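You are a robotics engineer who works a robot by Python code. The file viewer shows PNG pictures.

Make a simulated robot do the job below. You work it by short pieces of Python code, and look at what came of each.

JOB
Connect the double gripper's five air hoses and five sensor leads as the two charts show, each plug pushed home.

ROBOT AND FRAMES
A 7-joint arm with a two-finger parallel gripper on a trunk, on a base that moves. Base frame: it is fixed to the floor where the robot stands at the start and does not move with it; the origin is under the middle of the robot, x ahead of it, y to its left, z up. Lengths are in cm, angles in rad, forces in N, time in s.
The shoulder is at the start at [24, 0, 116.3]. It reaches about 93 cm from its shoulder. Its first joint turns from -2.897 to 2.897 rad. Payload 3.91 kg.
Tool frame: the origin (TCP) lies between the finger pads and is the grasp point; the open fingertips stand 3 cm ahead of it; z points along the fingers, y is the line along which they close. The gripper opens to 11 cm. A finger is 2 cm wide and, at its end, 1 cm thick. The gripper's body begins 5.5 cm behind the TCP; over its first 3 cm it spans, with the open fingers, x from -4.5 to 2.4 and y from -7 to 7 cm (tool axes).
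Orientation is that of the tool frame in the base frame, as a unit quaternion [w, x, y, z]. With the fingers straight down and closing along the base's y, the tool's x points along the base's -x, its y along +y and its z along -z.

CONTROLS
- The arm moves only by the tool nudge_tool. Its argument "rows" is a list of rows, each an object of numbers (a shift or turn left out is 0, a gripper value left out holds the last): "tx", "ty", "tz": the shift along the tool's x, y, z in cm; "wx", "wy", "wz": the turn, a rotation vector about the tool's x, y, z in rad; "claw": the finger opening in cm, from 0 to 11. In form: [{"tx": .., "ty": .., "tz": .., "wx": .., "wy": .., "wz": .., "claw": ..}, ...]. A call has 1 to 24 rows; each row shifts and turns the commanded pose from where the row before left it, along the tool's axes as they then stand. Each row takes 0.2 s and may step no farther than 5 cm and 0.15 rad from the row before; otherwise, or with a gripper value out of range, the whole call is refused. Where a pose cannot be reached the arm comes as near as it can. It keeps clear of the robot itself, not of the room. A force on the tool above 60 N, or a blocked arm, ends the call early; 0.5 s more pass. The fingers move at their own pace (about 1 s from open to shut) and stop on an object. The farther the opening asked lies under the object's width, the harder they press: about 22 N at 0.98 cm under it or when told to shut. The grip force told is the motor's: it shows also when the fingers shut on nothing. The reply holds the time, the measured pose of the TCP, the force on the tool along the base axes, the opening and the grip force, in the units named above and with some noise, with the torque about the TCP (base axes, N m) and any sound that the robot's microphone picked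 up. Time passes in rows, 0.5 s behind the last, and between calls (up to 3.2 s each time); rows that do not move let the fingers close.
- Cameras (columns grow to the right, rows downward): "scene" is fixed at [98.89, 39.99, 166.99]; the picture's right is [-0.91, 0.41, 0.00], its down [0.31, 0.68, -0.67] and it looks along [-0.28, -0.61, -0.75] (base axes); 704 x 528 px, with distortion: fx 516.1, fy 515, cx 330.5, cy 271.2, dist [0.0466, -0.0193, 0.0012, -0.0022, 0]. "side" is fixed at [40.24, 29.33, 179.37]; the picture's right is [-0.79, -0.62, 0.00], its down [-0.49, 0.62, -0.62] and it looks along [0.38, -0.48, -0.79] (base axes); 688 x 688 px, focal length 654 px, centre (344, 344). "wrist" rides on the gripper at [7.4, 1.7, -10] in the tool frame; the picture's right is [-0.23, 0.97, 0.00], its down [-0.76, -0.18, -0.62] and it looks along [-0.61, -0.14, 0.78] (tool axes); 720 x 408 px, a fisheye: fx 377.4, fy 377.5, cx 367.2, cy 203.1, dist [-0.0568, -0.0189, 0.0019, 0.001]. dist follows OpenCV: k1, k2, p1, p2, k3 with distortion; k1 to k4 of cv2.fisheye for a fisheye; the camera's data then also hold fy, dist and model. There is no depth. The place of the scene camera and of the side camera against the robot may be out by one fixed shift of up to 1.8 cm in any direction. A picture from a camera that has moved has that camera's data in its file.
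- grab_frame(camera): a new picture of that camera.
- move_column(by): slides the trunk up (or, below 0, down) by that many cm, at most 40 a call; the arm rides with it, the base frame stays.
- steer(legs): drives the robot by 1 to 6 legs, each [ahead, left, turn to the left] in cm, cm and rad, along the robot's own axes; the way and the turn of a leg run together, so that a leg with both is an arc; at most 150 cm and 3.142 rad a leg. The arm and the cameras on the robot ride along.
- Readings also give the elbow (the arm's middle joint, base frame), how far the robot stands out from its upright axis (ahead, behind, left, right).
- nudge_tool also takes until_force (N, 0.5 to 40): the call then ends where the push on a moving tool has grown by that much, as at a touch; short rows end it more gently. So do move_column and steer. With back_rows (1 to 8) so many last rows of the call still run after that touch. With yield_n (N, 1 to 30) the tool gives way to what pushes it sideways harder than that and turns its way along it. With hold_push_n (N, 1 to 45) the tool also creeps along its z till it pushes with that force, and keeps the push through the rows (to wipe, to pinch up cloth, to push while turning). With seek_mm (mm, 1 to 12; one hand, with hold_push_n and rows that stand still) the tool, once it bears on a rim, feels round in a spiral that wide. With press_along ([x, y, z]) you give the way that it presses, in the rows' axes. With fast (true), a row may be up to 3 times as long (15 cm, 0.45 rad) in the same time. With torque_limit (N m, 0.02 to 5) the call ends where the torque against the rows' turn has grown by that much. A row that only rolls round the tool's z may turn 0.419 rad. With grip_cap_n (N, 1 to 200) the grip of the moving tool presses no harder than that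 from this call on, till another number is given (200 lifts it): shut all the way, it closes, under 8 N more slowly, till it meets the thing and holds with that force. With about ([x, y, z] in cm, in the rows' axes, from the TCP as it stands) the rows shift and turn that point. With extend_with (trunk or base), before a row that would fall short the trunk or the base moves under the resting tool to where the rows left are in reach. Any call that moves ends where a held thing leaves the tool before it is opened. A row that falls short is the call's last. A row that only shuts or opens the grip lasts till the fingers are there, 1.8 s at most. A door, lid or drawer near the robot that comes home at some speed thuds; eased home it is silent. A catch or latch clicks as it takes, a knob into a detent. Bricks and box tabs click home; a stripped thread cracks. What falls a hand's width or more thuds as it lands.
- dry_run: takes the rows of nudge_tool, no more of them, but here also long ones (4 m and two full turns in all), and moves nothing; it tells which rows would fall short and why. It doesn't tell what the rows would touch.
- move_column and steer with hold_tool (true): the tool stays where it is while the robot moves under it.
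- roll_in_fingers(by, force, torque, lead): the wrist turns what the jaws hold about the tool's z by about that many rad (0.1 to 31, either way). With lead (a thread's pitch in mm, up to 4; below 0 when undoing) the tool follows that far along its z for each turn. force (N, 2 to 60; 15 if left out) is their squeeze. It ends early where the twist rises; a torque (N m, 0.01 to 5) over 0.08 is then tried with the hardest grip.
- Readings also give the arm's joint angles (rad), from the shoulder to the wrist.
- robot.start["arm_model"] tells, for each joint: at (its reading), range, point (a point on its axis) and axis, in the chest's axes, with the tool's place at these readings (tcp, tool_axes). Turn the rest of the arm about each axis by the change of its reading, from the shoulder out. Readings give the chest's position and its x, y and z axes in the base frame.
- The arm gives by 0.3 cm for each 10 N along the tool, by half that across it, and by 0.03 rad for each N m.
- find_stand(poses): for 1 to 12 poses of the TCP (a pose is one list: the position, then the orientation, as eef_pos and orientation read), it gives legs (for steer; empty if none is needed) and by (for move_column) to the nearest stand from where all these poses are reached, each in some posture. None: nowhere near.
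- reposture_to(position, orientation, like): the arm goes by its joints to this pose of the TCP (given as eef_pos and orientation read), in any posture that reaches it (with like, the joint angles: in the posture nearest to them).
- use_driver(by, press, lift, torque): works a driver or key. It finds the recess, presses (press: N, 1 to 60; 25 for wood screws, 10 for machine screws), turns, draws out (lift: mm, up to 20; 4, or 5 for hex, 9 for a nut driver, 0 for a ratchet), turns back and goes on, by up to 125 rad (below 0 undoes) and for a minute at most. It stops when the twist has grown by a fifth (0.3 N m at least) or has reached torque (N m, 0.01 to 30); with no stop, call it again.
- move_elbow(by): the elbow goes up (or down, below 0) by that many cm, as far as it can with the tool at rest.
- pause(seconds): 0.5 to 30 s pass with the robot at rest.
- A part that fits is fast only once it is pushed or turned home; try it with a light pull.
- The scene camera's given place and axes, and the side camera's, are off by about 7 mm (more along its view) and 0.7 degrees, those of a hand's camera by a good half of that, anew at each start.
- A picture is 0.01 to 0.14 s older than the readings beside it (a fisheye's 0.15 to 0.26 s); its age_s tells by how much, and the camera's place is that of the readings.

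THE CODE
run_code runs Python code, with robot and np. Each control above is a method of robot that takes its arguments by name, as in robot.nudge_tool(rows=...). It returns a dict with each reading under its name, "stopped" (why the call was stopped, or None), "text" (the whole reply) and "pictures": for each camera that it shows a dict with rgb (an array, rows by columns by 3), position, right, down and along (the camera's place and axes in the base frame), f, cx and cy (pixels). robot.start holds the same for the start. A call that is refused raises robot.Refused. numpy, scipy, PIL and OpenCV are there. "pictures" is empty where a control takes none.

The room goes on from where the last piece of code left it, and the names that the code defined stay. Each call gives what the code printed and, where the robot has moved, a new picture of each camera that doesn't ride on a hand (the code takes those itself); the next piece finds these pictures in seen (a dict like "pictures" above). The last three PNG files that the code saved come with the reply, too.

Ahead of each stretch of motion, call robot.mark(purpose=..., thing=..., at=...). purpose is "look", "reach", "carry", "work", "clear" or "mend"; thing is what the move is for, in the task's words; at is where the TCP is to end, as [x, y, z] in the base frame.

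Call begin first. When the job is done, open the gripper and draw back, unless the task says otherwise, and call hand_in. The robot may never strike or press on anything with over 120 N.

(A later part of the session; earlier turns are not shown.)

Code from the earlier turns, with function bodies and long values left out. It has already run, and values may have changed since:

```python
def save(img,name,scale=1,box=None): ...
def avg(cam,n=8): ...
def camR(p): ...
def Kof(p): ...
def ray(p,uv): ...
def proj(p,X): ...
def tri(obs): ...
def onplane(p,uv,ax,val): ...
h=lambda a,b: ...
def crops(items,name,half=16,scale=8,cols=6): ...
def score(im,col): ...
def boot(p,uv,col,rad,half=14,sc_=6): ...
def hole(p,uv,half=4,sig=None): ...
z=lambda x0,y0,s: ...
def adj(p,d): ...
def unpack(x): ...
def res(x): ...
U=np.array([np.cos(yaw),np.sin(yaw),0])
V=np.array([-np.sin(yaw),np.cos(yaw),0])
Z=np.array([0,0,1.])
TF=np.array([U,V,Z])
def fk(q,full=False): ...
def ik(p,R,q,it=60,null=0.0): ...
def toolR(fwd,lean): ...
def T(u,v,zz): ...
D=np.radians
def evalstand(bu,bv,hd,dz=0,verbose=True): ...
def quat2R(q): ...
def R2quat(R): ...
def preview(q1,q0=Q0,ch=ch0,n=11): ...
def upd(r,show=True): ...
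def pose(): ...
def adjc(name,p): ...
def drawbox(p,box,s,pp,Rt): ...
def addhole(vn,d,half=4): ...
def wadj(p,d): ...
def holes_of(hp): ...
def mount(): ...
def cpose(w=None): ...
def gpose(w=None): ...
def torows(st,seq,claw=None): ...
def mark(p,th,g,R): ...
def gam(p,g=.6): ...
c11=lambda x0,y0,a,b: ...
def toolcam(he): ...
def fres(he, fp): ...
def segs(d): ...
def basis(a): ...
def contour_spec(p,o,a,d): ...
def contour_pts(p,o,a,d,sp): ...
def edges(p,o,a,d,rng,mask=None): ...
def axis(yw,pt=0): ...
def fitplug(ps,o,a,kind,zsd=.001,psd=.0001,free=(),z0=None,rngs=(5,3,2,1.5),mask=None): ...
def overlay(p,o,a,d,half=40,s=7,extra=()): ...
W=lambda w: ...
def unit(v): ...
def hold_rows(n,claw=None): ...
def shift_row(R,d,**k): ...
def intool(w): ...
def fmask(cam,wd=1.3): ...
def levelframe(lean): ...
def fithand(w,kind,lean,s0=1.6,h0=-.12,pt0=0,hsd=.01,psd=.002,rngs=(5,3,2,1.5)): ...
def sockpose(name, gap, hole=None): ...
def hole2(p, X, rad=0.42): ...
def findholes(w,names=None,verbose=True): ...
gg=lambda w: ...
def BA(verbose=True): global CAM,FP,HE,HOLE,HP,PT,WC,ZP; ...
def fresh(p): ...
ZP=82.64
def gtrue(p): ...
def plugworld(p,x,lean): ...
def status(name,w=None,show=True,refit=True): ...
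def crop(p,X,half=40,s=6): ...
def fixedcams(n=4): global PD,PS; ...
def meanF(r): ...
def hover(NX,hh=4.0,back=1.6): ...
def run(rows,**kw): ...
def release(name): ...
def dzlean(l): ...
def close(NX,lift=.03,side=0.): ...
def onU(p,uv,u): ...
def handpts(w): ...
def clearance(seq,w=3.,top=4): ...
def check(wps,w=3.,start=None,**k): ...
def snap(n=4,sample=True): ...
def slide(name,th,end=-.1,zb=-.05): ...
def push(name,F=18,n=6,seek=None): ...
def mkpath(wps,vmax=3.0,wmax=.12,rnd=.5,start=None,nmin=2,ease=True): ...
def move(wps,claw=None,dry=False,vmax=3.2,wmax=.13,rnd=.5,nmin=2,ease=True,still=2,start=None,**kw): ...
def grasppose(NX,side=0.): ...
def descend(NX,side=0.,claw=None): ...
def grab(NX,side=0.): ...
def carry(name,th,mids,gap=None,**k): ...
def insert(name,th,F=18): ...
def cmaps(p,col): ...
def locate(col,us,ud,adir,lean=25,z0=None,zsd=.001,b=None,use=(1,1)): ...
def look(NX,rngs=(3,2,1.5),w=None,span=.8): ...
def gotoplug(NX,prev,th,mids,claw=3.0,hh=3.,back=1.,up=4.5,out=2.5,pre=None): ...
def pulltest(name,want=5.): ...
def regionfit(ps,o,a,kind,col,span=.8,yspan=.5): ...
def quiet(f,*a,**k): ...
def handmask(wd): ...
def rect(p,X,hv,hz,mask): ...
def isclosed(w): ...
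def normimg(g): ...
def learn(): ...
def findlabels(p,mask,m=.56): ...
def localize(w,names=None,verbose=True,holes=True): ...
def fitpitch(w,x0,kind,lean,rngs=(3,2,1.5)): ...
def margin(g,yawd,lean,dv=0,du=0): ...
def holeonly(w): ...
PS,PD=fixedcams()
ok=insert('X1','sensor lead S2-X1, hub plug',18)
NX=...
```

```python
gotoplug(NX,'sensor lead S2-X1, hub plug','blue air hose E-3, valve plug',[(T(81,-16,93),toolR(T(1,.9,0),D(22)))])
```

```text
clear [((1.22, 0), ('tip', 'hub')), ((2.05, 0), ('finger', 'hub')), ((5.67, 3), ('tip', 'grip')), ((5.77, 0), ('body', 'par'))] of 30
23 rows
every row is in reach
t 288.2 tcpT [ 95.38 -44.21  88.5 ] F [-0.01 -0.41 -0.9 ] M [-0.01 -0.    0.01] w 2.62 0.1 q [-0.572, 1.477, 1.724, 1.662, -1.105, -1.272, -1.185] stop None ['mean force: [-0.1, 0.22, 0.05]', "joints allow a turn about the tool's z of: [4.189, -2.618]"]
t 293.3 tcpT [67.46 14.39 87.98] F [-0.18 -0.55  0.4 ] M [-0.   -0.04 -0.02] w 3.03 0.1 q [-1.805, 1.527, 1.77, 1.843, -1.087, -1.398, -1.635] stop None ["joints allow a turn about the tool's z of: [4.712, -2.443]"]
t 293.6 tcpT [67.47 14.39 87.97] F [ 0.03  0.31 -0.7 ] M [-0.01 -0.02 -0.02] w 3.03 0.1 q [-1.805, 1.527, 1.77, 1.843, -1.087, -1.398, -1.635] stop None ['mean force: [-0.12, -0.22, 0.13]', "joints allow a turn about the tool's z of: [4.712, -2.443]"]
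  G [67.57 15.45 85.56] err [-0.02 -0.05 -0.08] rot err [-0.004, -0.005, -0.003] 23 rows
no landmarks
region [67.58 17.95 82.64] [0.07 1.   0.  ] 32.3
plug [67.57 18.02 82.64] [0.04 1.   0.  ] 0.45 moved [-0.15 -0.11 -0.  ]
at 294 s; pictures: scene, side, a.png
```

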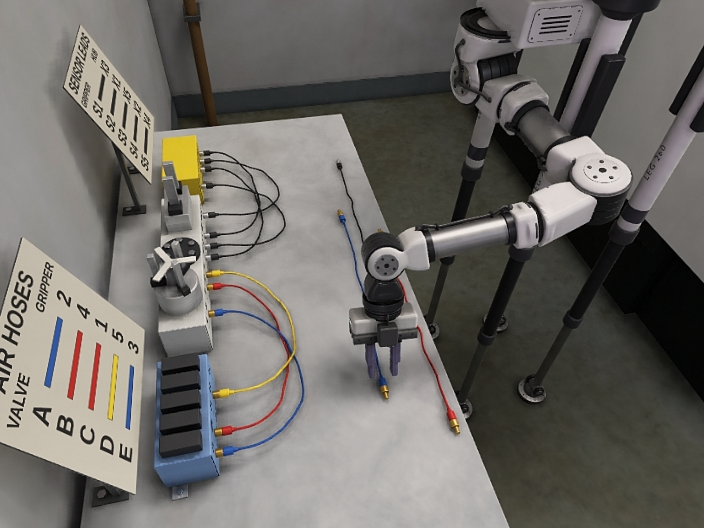

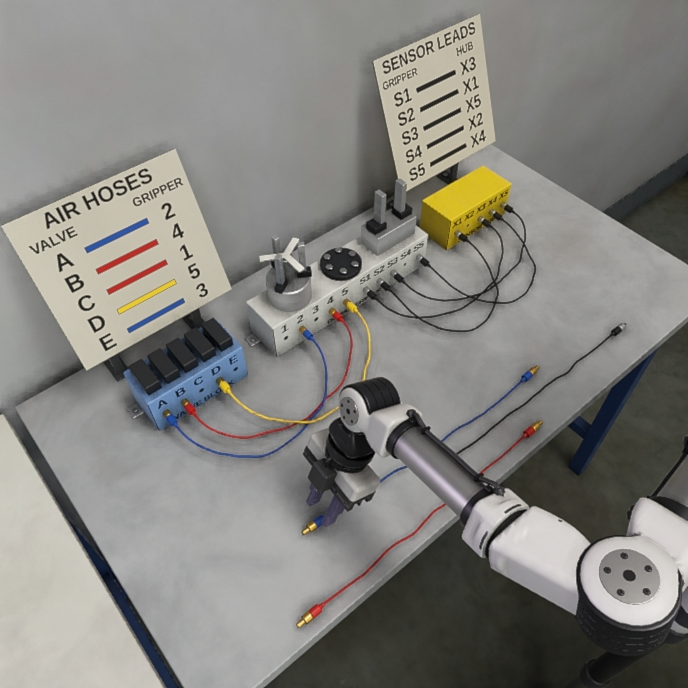

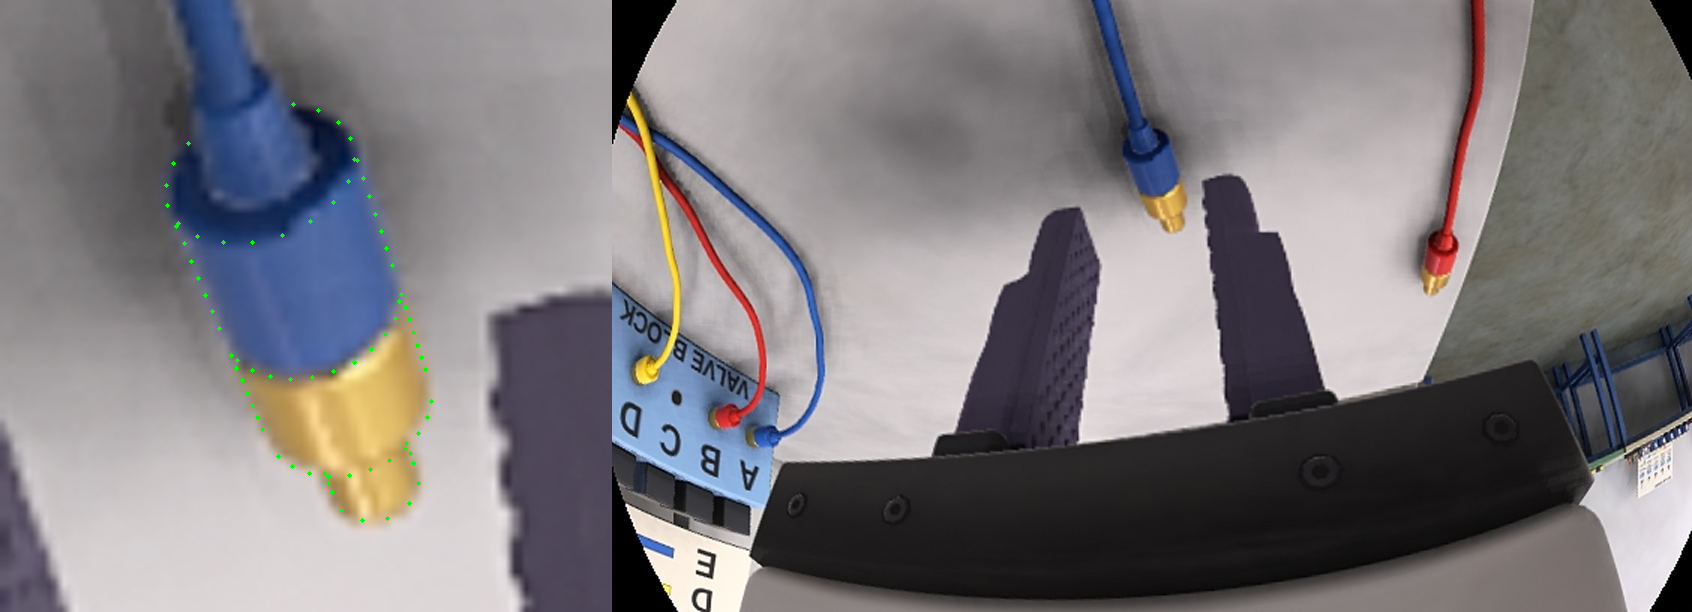

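```python
if grab(NX):
    g,R=gpose(); l=NX['lean']
    carry('E','blue air hose E-3, valve plug', lambda g1,R1:[(g+Z*4.5+U*1.0-V*.5,R),(T(78,12,89.3),toolR(T(1,.7,0),l)),(g1-U*6+Z*2.8,R1),(g1-U*2.3+Z*1.5,R1)])
```

```text
t 296.1 tcpT [67.57 15.37 85.07] F [ 0.04 -0.2   0.2 ] M [-0.02  0.04  0.01] w 3.03 0.1 q [-1.787, 1.482, 1.806, 1.789, -1.031, -1.375, -1.639] stop stopped in row 10: the force on the tool changed by as much as was asked; the commanded pose now lies on the row's line, as far along as the tool got ["joints allow a turn about the tool's z of: [4.712, -2.269]", "stopped in row 10: the force on the tool changed by as much as was asked; the commanded pose now lies on the row's line, as far along as the tool got"]
  touch G [67.6  16.46 82.58] aim [67.51 16.4  82.58]
t 297.7 tcpT [67.57 15.37 85.07] F [-0.72 -0.88 -0.2 ] M [-0.02 -0.02  0.05] w 1.33 22.4 q [-1.787, 1.482, 1.806, 1.789, -1.031, -1.375, -1.639] stop None ['mean force: [0.05, -0.24, -0.01]', "joints allow a turn about the tool's z of: [4.712, -2.269]"]
in hand [ 1.6  -0.04  0.02  0.   -0.  ] 0.36 G [67.6  16.46 82.58]
clear [((2.61, 21), ('tip', 'valve')), ((3.45, 21), ('finger', 'valve')), ((3.61, 21), ('tip', 'coil')), ((4.22, 21), ('body', 'coil'))] of 22
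20 rows
every row is in reach
t 302.2 tcpT [93.26 10.85 88.39] F [-0.08 -0.53 -0.7 ] M [ 0.   -0.02  0.01] w 1.33 22.0 q [-1.26, 1.435, 1.611, 1.108, -1.531, -1.098, 0.161] stop None ['mean force: [0.18, 0.39, -0.57]', "joints allow a turn about the tool's z of: [2.793, -3.142]"]
  G [94.3  10.91 85.83] err [-0.1   0.08 -0.08] rot err [-0.006, 0.003, 0.006] 20 rows
loc ['C', '1', '3'] ['A', 'B', 'C', '1', '2', '3', '4'] [ 0.2  -0.02 -0.03] [0.0004, -0.0007, -0.0021] rms 0.72
E collar rel [-1.91  0.04 -0.1 ] axis [1.0, 0.004, -0.003] in hand [1.59, -0.02, 0.02, 0.0, 0.0] 0.17
at 302 s; pictures: scene, side, b.png, a.png
```

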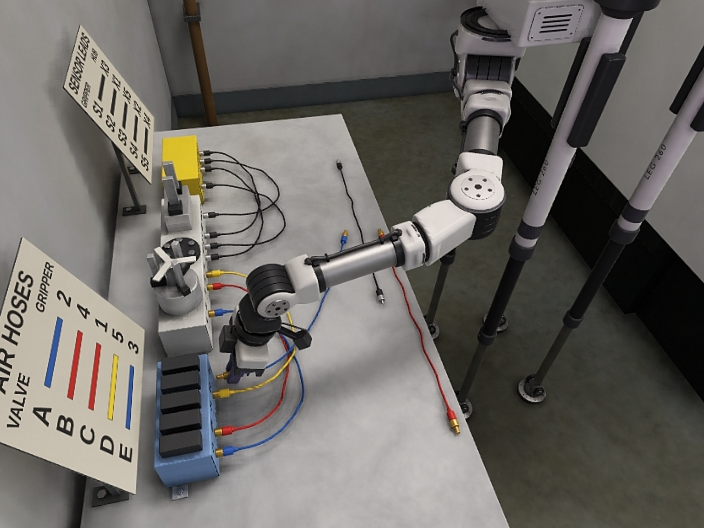

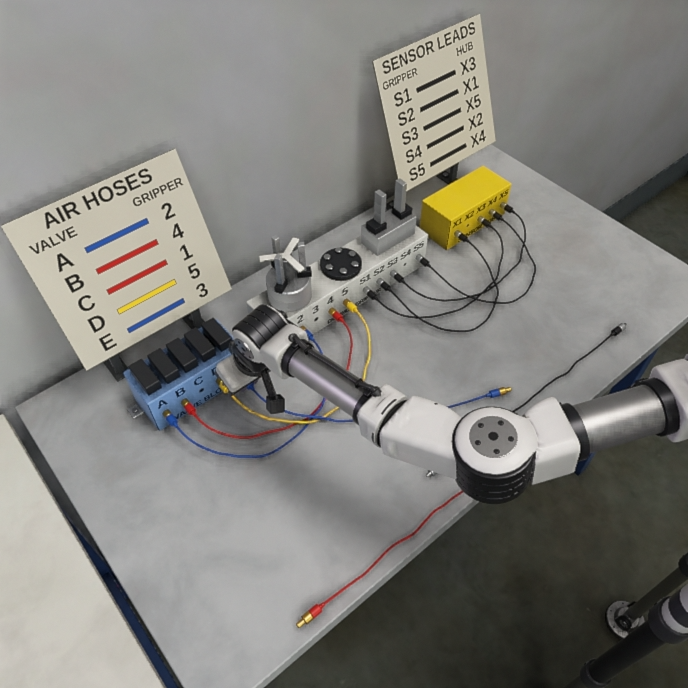

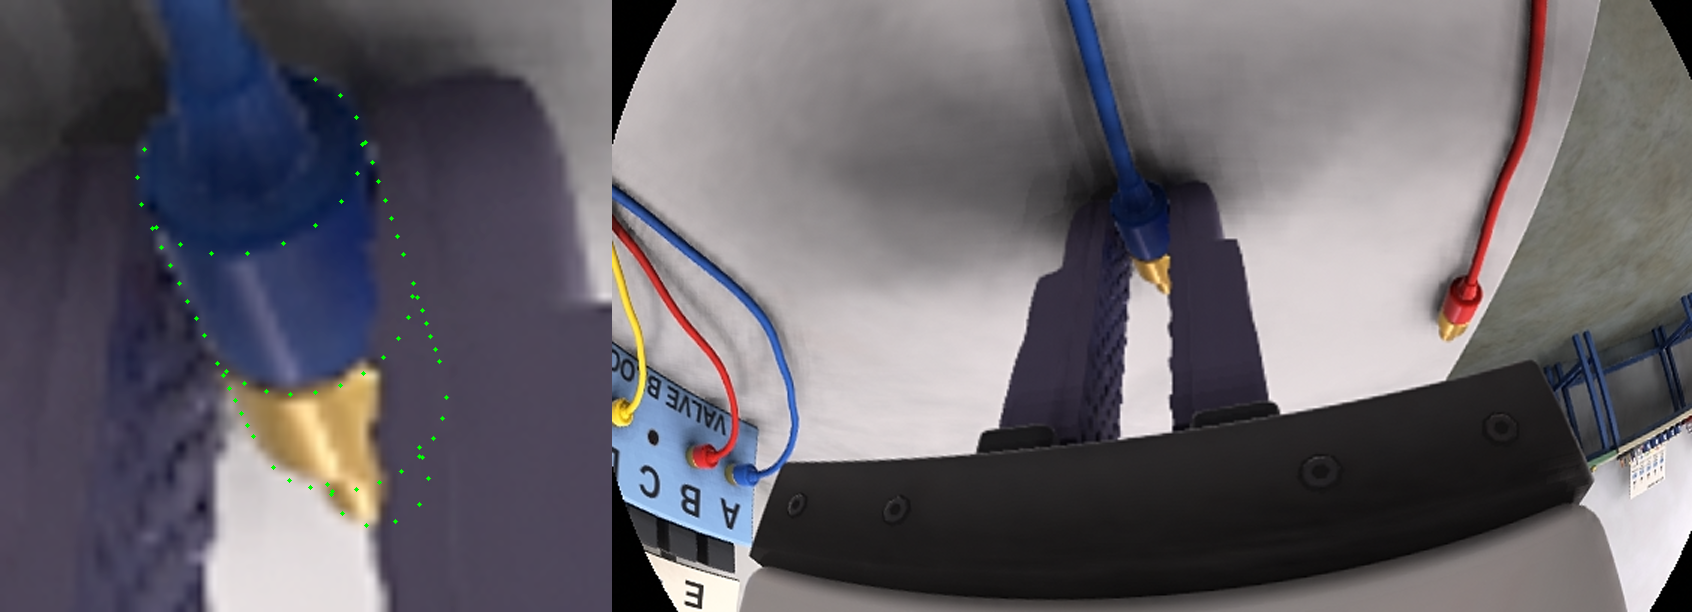

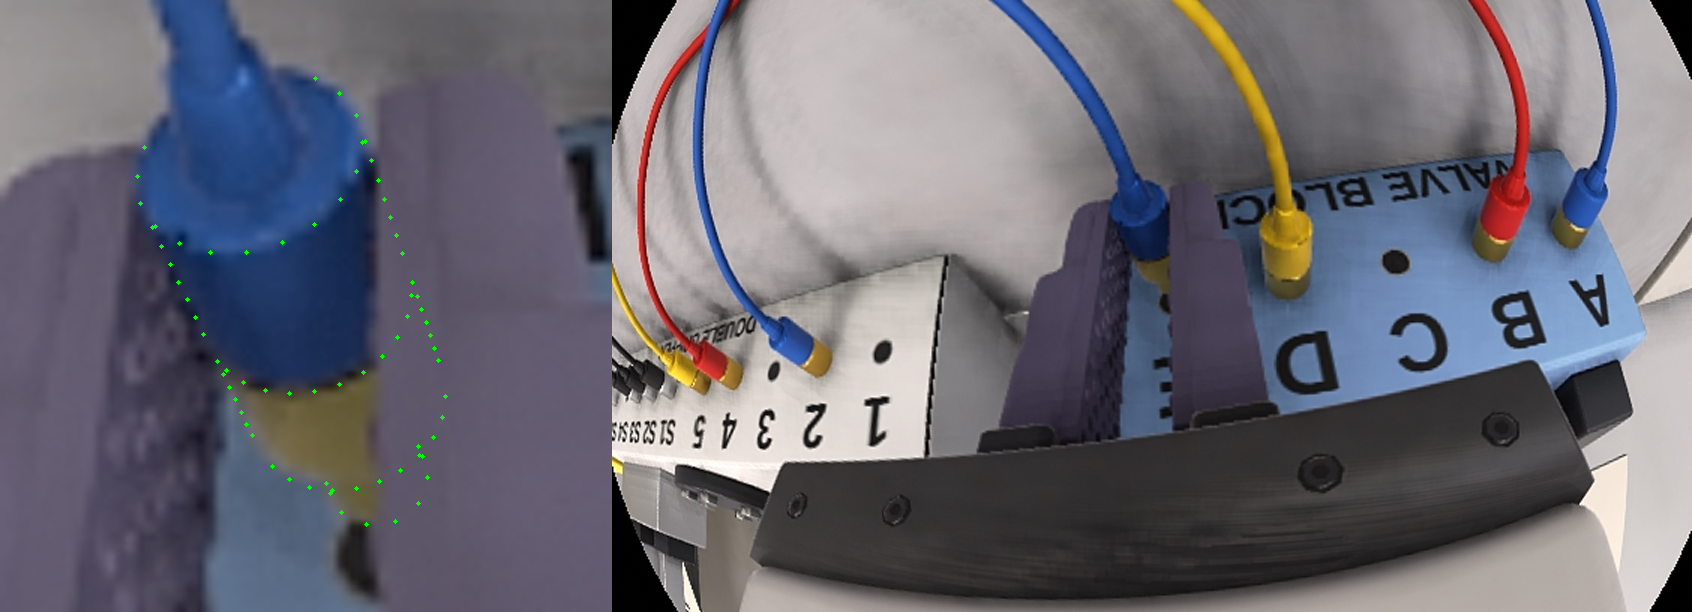

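```python
ok=insert('E','blue air hose E-3, valve plug',20);print(ok)
fixedcams();save(PS['rgb'],'b.png',5,(290,180,430,320));save(PD['rgb'],'c.png',5,(420,320,600,460))
```

```text
t 304.9 tcpT [94.76 10.89 88.5 ] F [-0.48  0.3   0.1 ] M [ 0.05 -0.03  0.04] w 1.33 21.8 q [-1.206, 1.433, 1.595, 1.035, -1.532, -1.108, 0.192] stop stopped in row 9: the force on the tool changed by as much as was asked; the commanded pose now lies on the row's line, as far along as the tool got ["joints allow a turn about the tool's z of: [2.793, -3.142]", "stopped in row 9: the force on the tool changed by as much as was asked; the commanded pose now lies on the row's line, as far along as the tool got"]
loc ['C', '1', '3'] ['A', 'B', 'C', '1', '2', '3', '4'] [ 0.15 -0.05 -0.04] [0.0006, -0.0006, -0.0023] rms 0.64
E collar rel [-0.37 -0.01  0.  ] axis [1.0, -0.006, -0.007] in hand [1.58, -0.03, 0.02, -0.0, -0.0] 0.17
t 306.2 tcpT [95.31 10.8  88.64] F [-18.67  -4.02   0.4 ] M [-0.08  0.33 -0.08] w 1.33 21.4 q [-1.175, 1.428, 1.583, 0.984, -1.538, -1.122, 0.211] stop None ['mean force: [-12.17, 0.86, 0.55]', "joints allow a turn about the tool's z of: [2.793, -3.142]", 'heard: snap']
loc ['C', '1', '3'] ['A', 'B', 'C', '1', '2', '3', '4'] [ 0.2  -0.05 -0.04] [0.0006, -0.0014, -0.0015] rms 0.77
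E collar rel [ 0.13 -0.01 -0.  ] axis [1.0, -0.005, -0.014] in hand [1.58, -0.04, 0.02, -0.0, -0.0] 0.16
t 307.7 tcpT [95.12 10.93 88.36] F [ 5.68  2.52 -0.9 ] M [ 0.1  -0.12  0.08] w 1.33 21.5 q [-1.199, 1.422, 1.581, 1.026, -1.518, -1.101, 0.19] stop None ['mean force: [6.48, 1.17, -1.01]', "joints allow a turn about the tool's z of: [2.793, -3.142]"]
loc ['C', '1', '3'] ['A', 'B', 'C', 'D', '1', '2', '3', '4'] [ 0.24  0.04 -0.03] [0.0004, -0.001, -0.0011] rms 0.63
E collar rel [ 0.13 -0.01 -0.01] axis [1.0, -0.003, 0.005] in hand [1.58, -0.04, 0.02, -0.0, -0.0] 0.17
PULL [ 6.06  2.57 -1.01] moved [ 0.   -0.   -0.01]
True
at 308 s; pictures: scene, side, a.png, b.png, c.png
```

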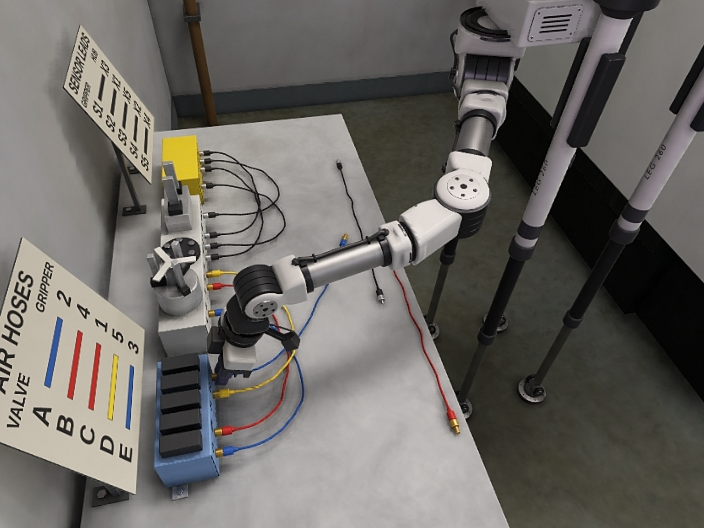

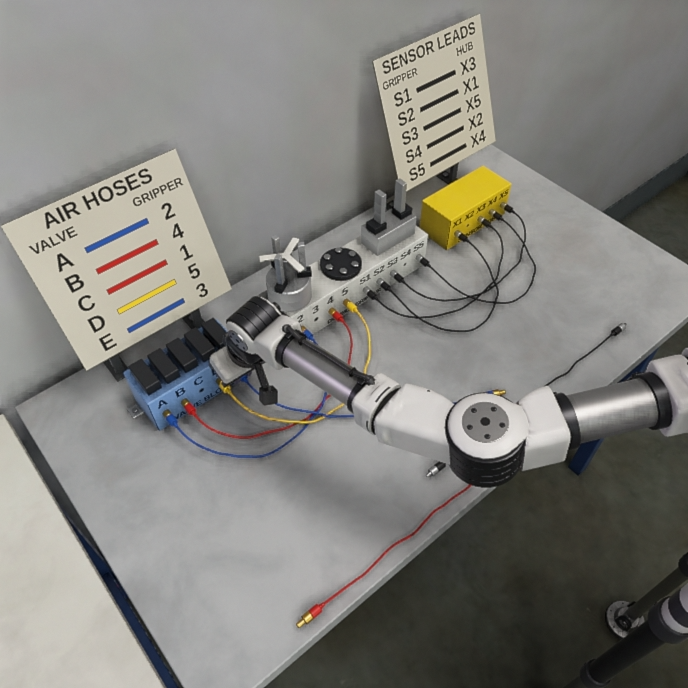

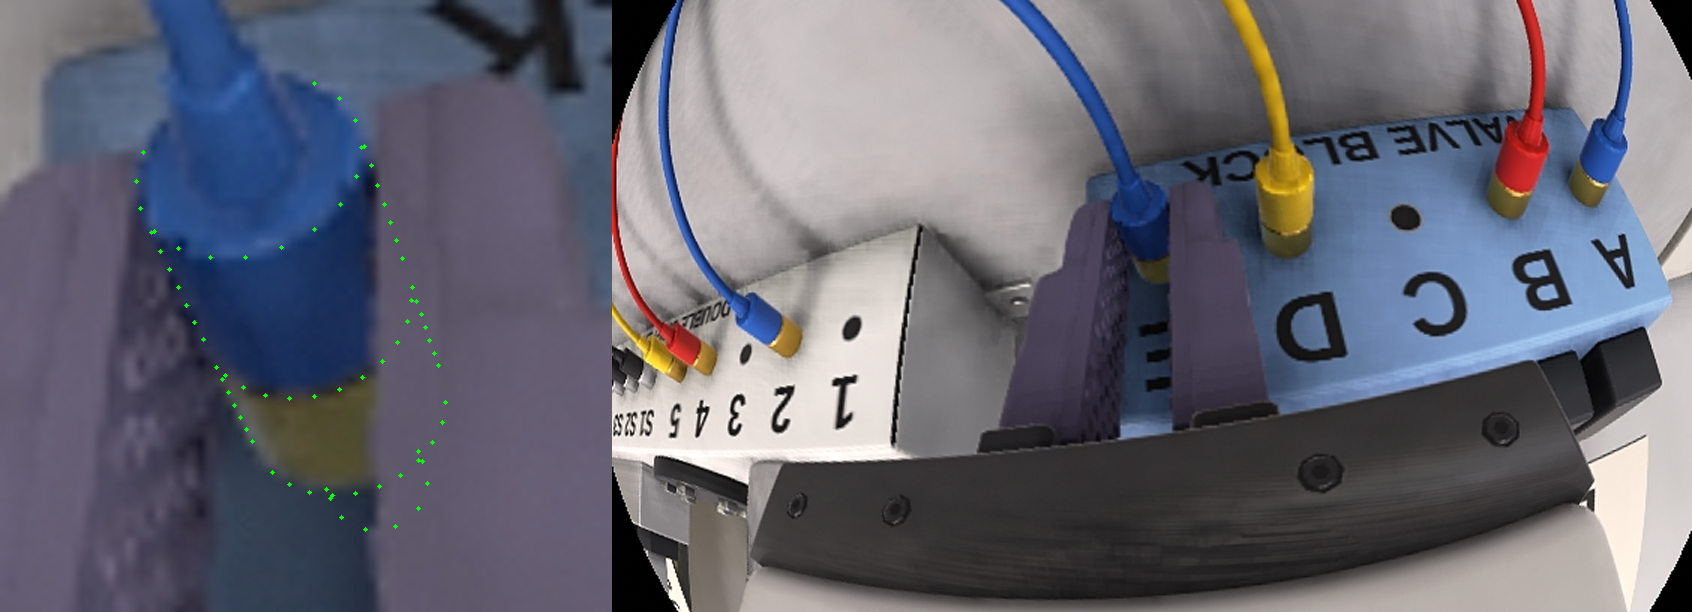

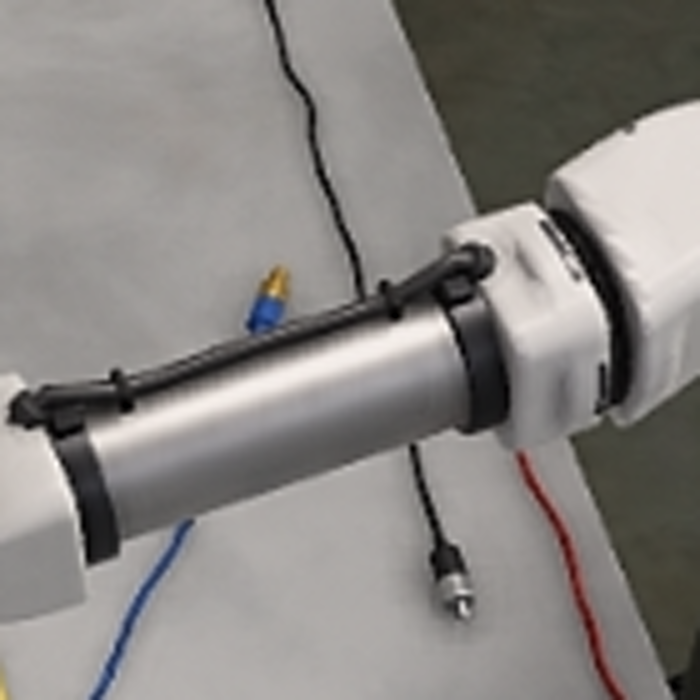

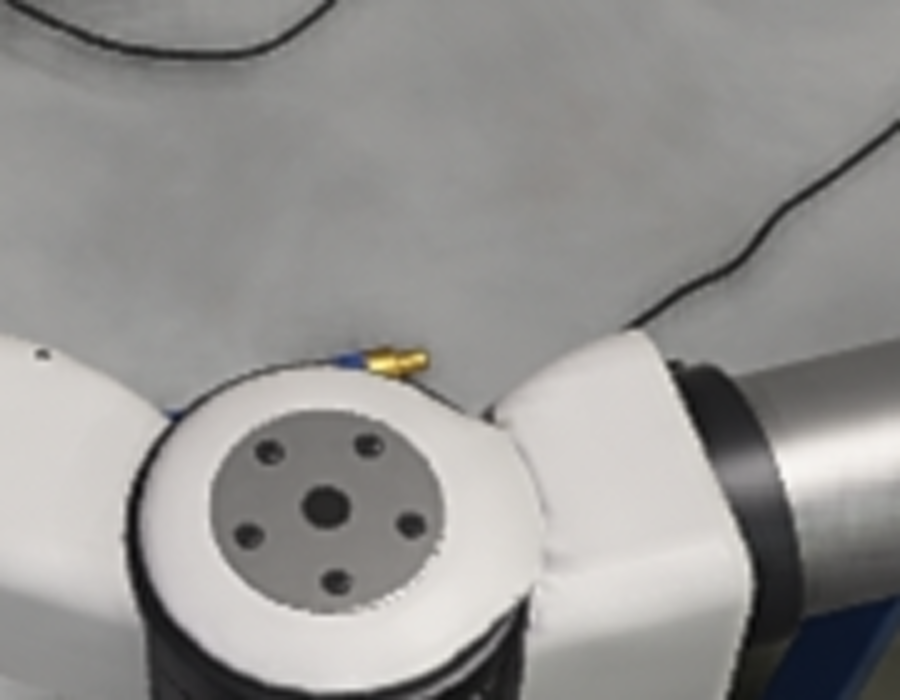

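```python
NX=locate('blue',(343,243),None,(-.45,-.9),lean=28)
print(TF@onplane(PD,(489.5,393),2,ZP), TF@onplane(PD,(505.5,391.8),2,ZP),TF@onplane(PS,(346,233.5),2,ZP))
```

```text
region [ 66.1  -23.14  82.64] [-0.45 -0.89  0.  ] 20.4
[ 67.07 -21.89  82.64] [ 65.44 -24.26  82.64] [ 65.49 -24.36  82.64]
at 308 s; pictures: c.png
```

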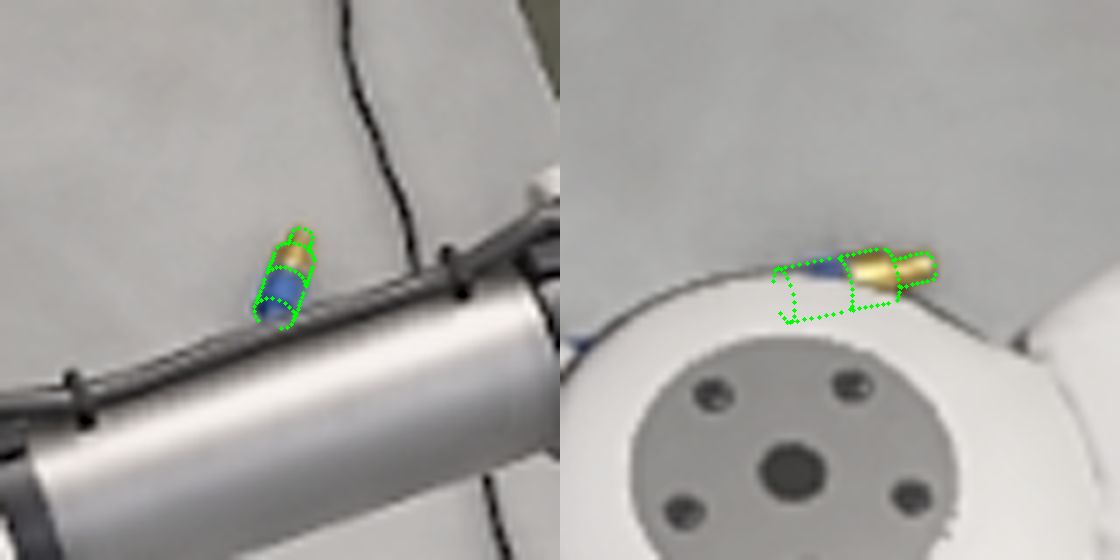

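```python
gotoplug(NX,'blue air hose E-3, valve plug','blue air hose E-3, gripper plug',[(T(81,-3,92.5),toolR(T(.55,-.83,0),D(25)))])
```

```text
clear [((1.29, 0), ('tip', 'valve')), ((2.14, 0), ('finger', 'valve')), ((2.29, 0), ('tip', 'coil')), ((3.14, 0), ('finger', 'coil'))] of 27
22 rows
every row is in reach
t 308.9 tcpT [95.15 10.92 88.38] F [ 0.48 -0.3   0.2 ] M [-0.02  0.01  0.  ] w 2.6 0.1 q [-1.196, 1.422, 1.58, 1.021, -1.518, -1.103, 0.192] stop None ['mean force: [-0.08, 0.05, -0.62]', "joints allow a turn about the tool's z of: [2.793, -3.142]"]
t 313.8 tcpT [ 67.53 -19.43  88.  ] F [-0.69 -0.57 -0.4 ] M [ 0.02 -0.03  0.  ] w 3.01 0.0 q [-1.602, 1.307, 1.703, 2.108, -1.768, -1.566, 1.513] stop None ['mean force: [-0.21, 0.07, -0.12]', "joints allow a turn about the tool's z of: [1.396, -5.061]"]
  G [ 66.87 -20.67  85.59] err [-0.4   0.13 -0.05] rot err [-0.002, -0.0, 0.0] 22 rows
no landmarks
region [ 66.02 -22.97  82.64] [-0.43 -0.9   0.  ] 31.3
plug [ 66.01 -23.    82.64] [-0.45 -0.89  0.  ] 0.35 moved [-0.09  0.14 -0.  ]
at 314 s; pictures: scene, side, a.png
```

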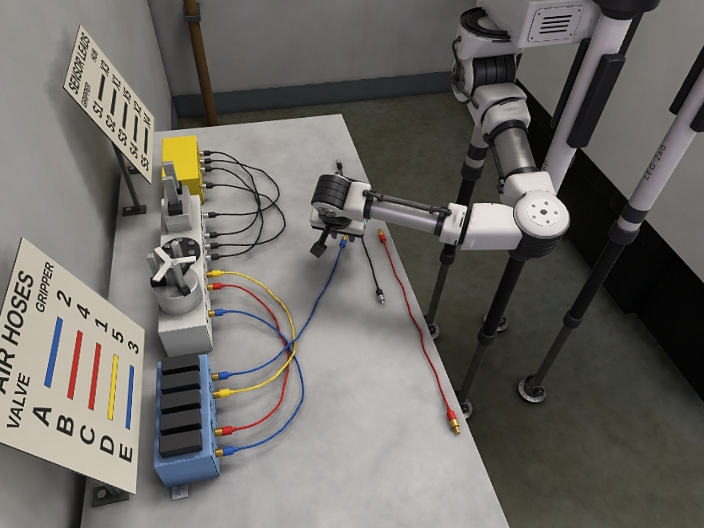

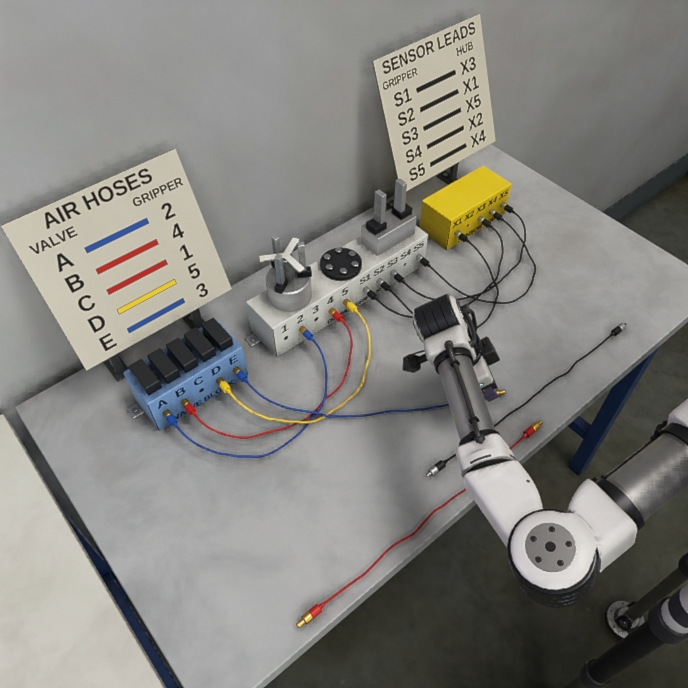

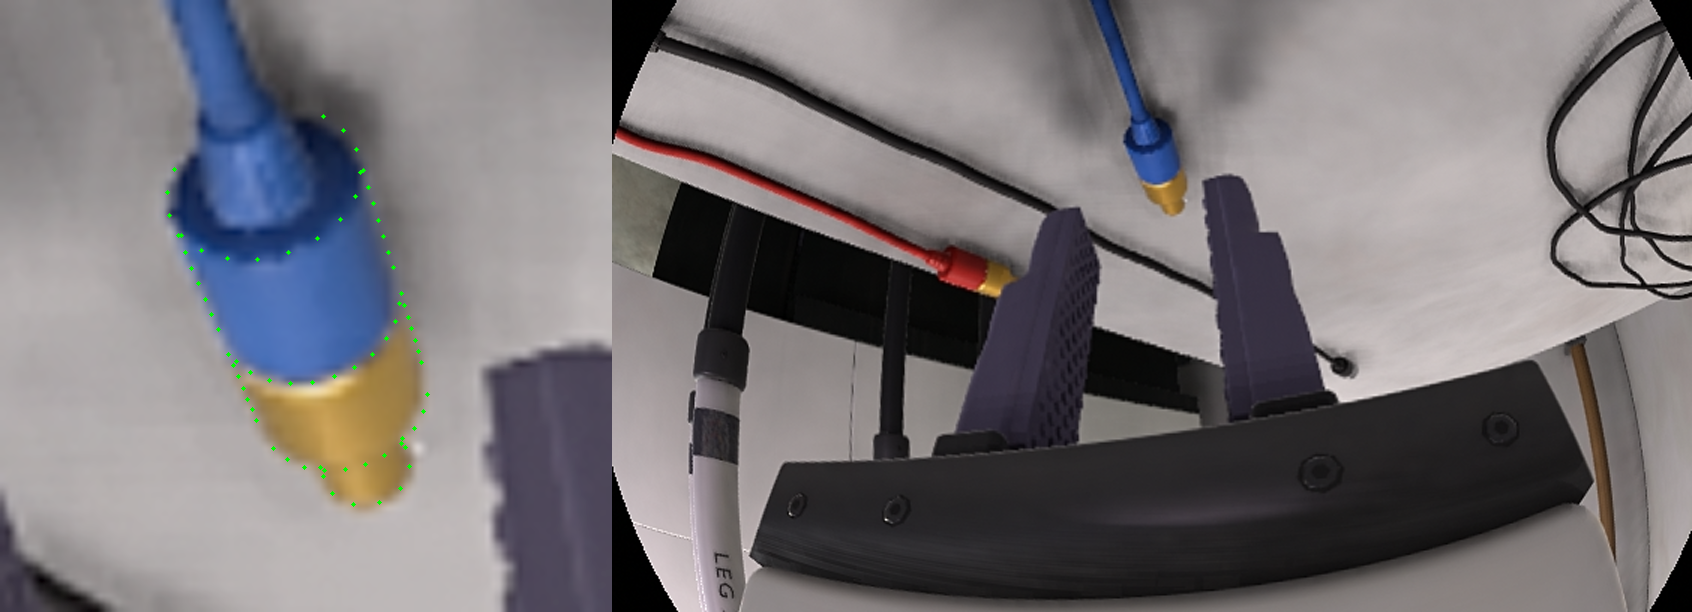

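```python
if grab(NX):
    g,R=gpose(); l=NX['lean']
    carry('3','blue air hose E-3, gripper plug', lambda g1,R1:[(g+Z*4.5+U*1.2+V*.8,R),(T(78,-14.5,89.5),toolR(T(.6,-.8,0),l)),(g1-U*6+Z*3.0-V*.5,R1),(g1-U*2.2+Z*1.6,R1)])
```

```text
t 316.5 tcpT [ 67.45 -20.32  85.14] F [-1.18  0.24  0.9 ] M [ 0.04 -0.01  0.01] w 3.01 0.1 q [-1.599, 1.265, 1.765, 2.098, -1.7, -1.534, 1.518] stop stopped in row 11: the force on the tool changed by as much as was asked; the commanded pose now lies on the row's line, as far along as the tool got ["joints allow a turn about the tool's z of: [1.396, -5.061]", "stopped in row 11: the force on the tool changed by as much as was asked; the commanded pose now lies on the row's line, as far along as the tool got"]
  touch G [ 66.83 -21.4   82.68] aim [ 66.74 -21.55  82.66]
t 317.8 tcpT [ 67.45 -20.32  85.14] F [ 0.87 -0.21 -0.1 ] M [-0.02  0.03  0.03] w 1.29 22.0 q [-1.599, 1.265, 1.765, 2.098, -1.7, -1.534, 1.518] stop None ['mean force: [0.18, 0.12, -0.34]', "joints allow a turn about the tool's z of: [1.396, -5.061]"]
in hand [ 1.85 -0.05 -0.06  0.   -0.  ] 0.31 G [ 66.83 -21.4   82.67]
clear [((2.87, 25), ('tip', 'grip')), ((3.07, 25), ('tip', 'star')), ((3.19, 25), ('tip', 'cyl')), ((3.96, 25), ('finger', 'grip'))] of 26
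22 rows
every row is in reach
t 322.7 tcpT [92.91 -7.25 88.64] F [0.61 0.03 0.3 ] M [ 0.   -0.01 -0.02] w 1.29 21.8 q [-1.326, 1.295, 1.566, 1.693, -1.115, -1.155, -0.391] stop None ['mean force: [-0.56, 0.07, 0.24]', "joints allow a turn about the tool's z of: [3.491, -3.142]"]
  G [94.16 -7.34 86.13] err [ 0.01 -0.16  0.14] rot err [0.001, 0.001, -0.002] 22 rows
loc ['1'] ['E', '1', '2', 'S1', 'S2', 'S3', 'S4'] [ 0.08  0.08 -0.  ] [0.0006, -0.0, -0.0007] rms 0.27
3 collar rel [-1.96 -0.09  0.13] axis [1.0, -0.002, -0.001] in hand [1.79, -0.08, -0.06, -0.0, -0.0] 0.37
at 323 s; pictures: scene, side, b.png, a.png
```

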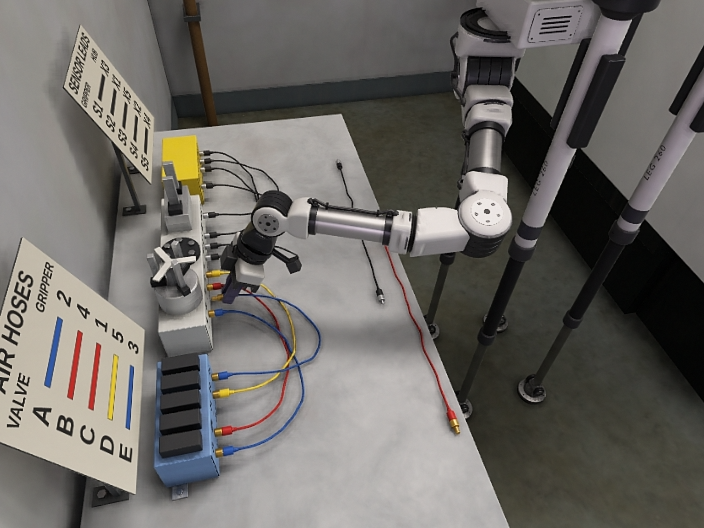

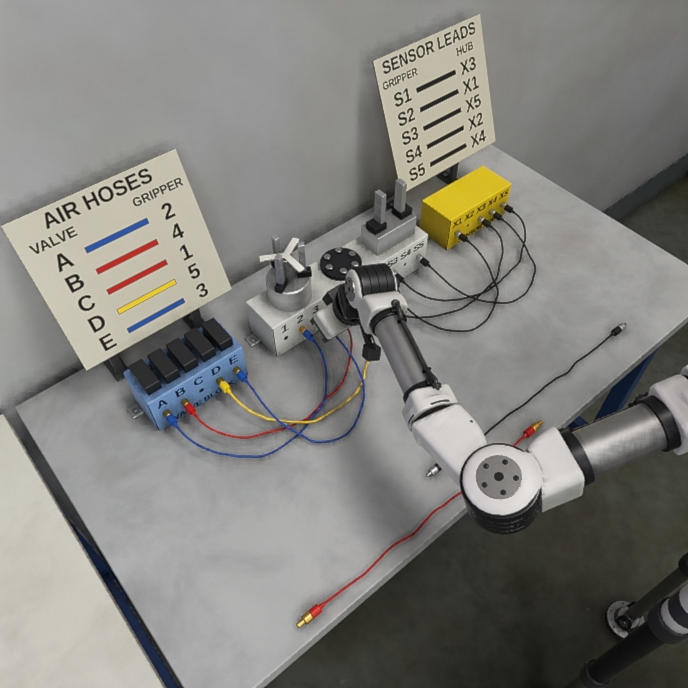

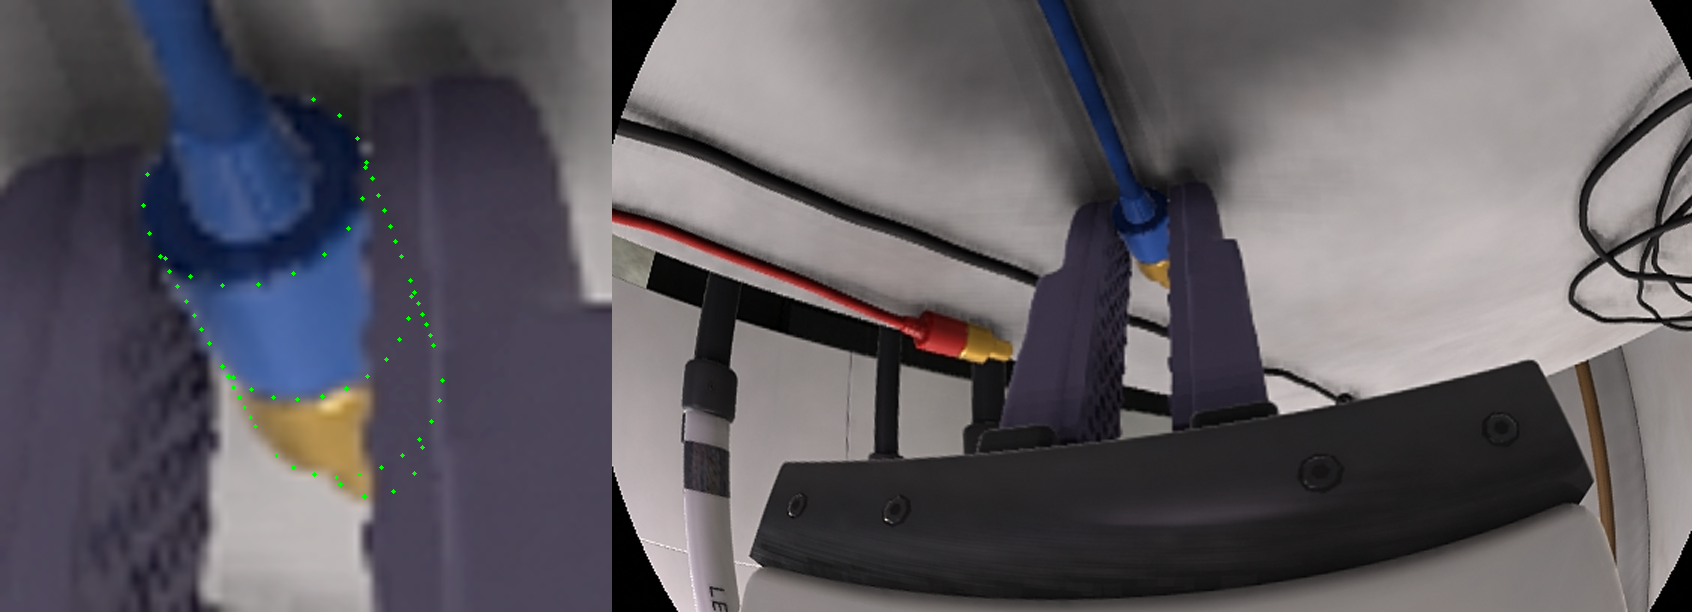

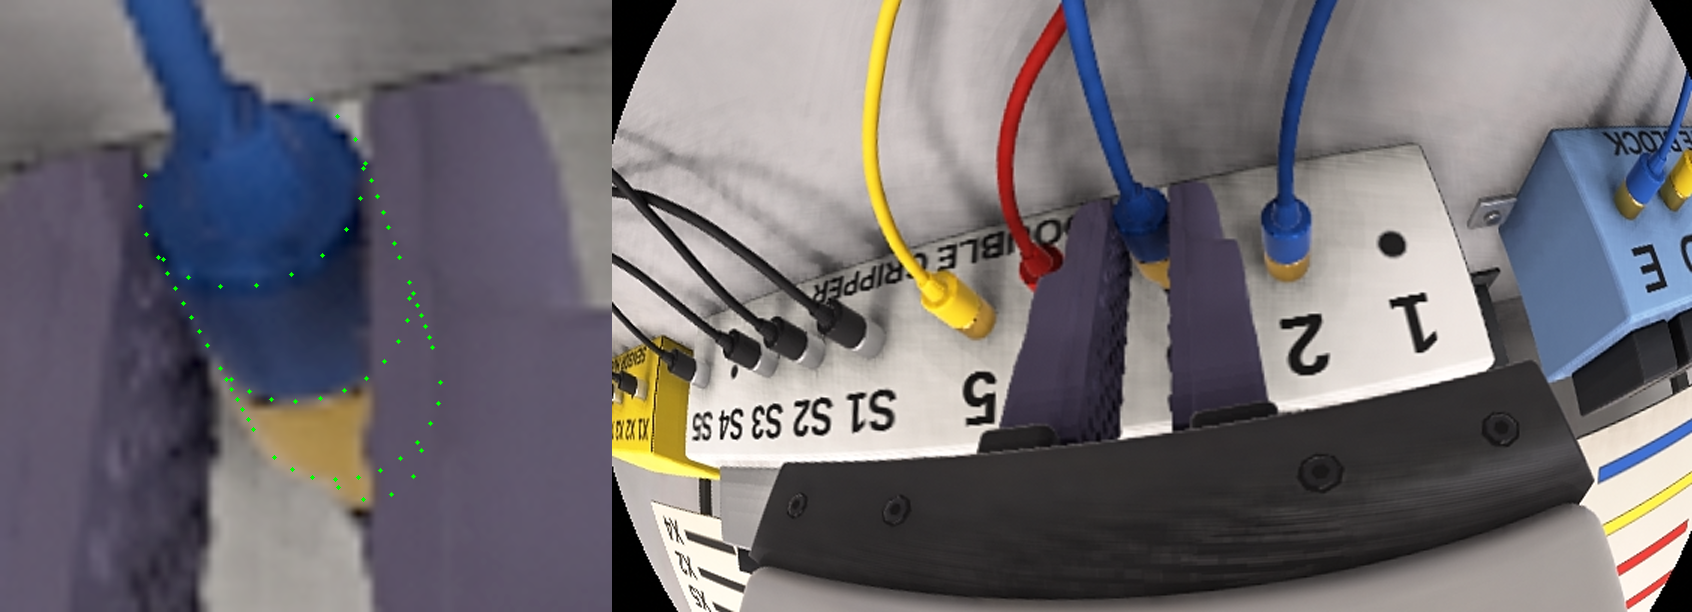

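```python
ok=insert('3','blue air hose E-3, gripper plug',20);print(ok)
if ok: NX=locate('black',(379,292),None,(-.1,1),lean=22)
```

```text
t 325.4 tcpT [94.22 -7.14 88.35] F [-0.02  0.1   2.3 ] M [ 0.03 -0.05  0.01] w 1.29 22.1 q [-1.285, 1.292, 1.555, 1.639, -1.11, -1.152, -0.389] stop stopped in row 9: the force on the tool changed by as much as was asked; the commanded pose now lies on the row's line, as far along as the tool got ["joints allow a turn about the tool's z of: [3.491, -3.142]", "stopped in row 9: the force on the tool changed by as much as was asked; the commanded pose now lies on the row's line, as far along as the tool got"]
loc ['1'] ['E', '1', '5', 'S1', 'S2', 'S3', 'S4'] [ 0.23 -0.1   0.  ] [-0.0012, -0.0001, -0.0017] rms 0.33
3 collar rel [-0.49 -0.02 -0.07] axis [1.0, 0.009, -0.0] in hand [1.78, -0.08, -0.06, -0.0, 0.0] 0.32
t 326.8 tcpT [94.79 -7.08 88.5 ] F [-16.12   1.48   2.8 ] M [0.01 0.22 0.05] w 1.29 21.7 q [-1.262, 1.293, 1.546, 1.606, -1.122, -1.159, -0.37] stop None ['mean force: [-9.62, 3.58, 2.79]', "joints allow a turn about the tool's z of: [3.491, -3.142]", 'heard: snap']
loc ['1'] ['E', '1', '5', 'S1', 'S2', 'S3', 'S4'] [ 0.12 -0.05  0.01] [0.0001, -0.0003, -0.0031] rms 0.34
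3 collar rel [ 0.06 -0.02 -0.06] axis [1.0, 0.003, -0.012] in hand [1.78, -0.08, -0.06, -0.0, 0.0] 0.28
t 328.3 tcpT [94.78 -7.12 88.35] F [7.3  4.42 1.  ] M [ 0.08 -0.2   0.12] w 1.29 22.3 q [-1.278, 1.283, 1.546, 1.63, -1.1, -1.145, -0.386] stop None ['mean force: [7.71, 2.01, 1.52]', "joints allow a turn about the tool's z of: [3.491, -3.142]"]
loc ['1'] ['E', '1', '5', 'S1', 'S2', 'S3', 'S4'] [ 0.15 -0.04 -0.03] [-0.0014, -0.0001, -0.0014] rms 0.28
3 collar rel [ 0.06 -0.02 -0.07] axis [1.0, 0.009, 0.009] in hand [1.79, -0.08, -0.06, -0.0, -0.0] 0.27
PULL [7.08 3.66 1.52] moved [ 0.01 -0.   -0.01]
True
region [62.41 -2.94 82.64] [-0.02  1.    0.  ] 19.4
edge [62.56 -2.92 82.64] [ 0.02  1.   -0.  ] 0.32
at 328 s; pictures: scene, side, a.png, c.png
```

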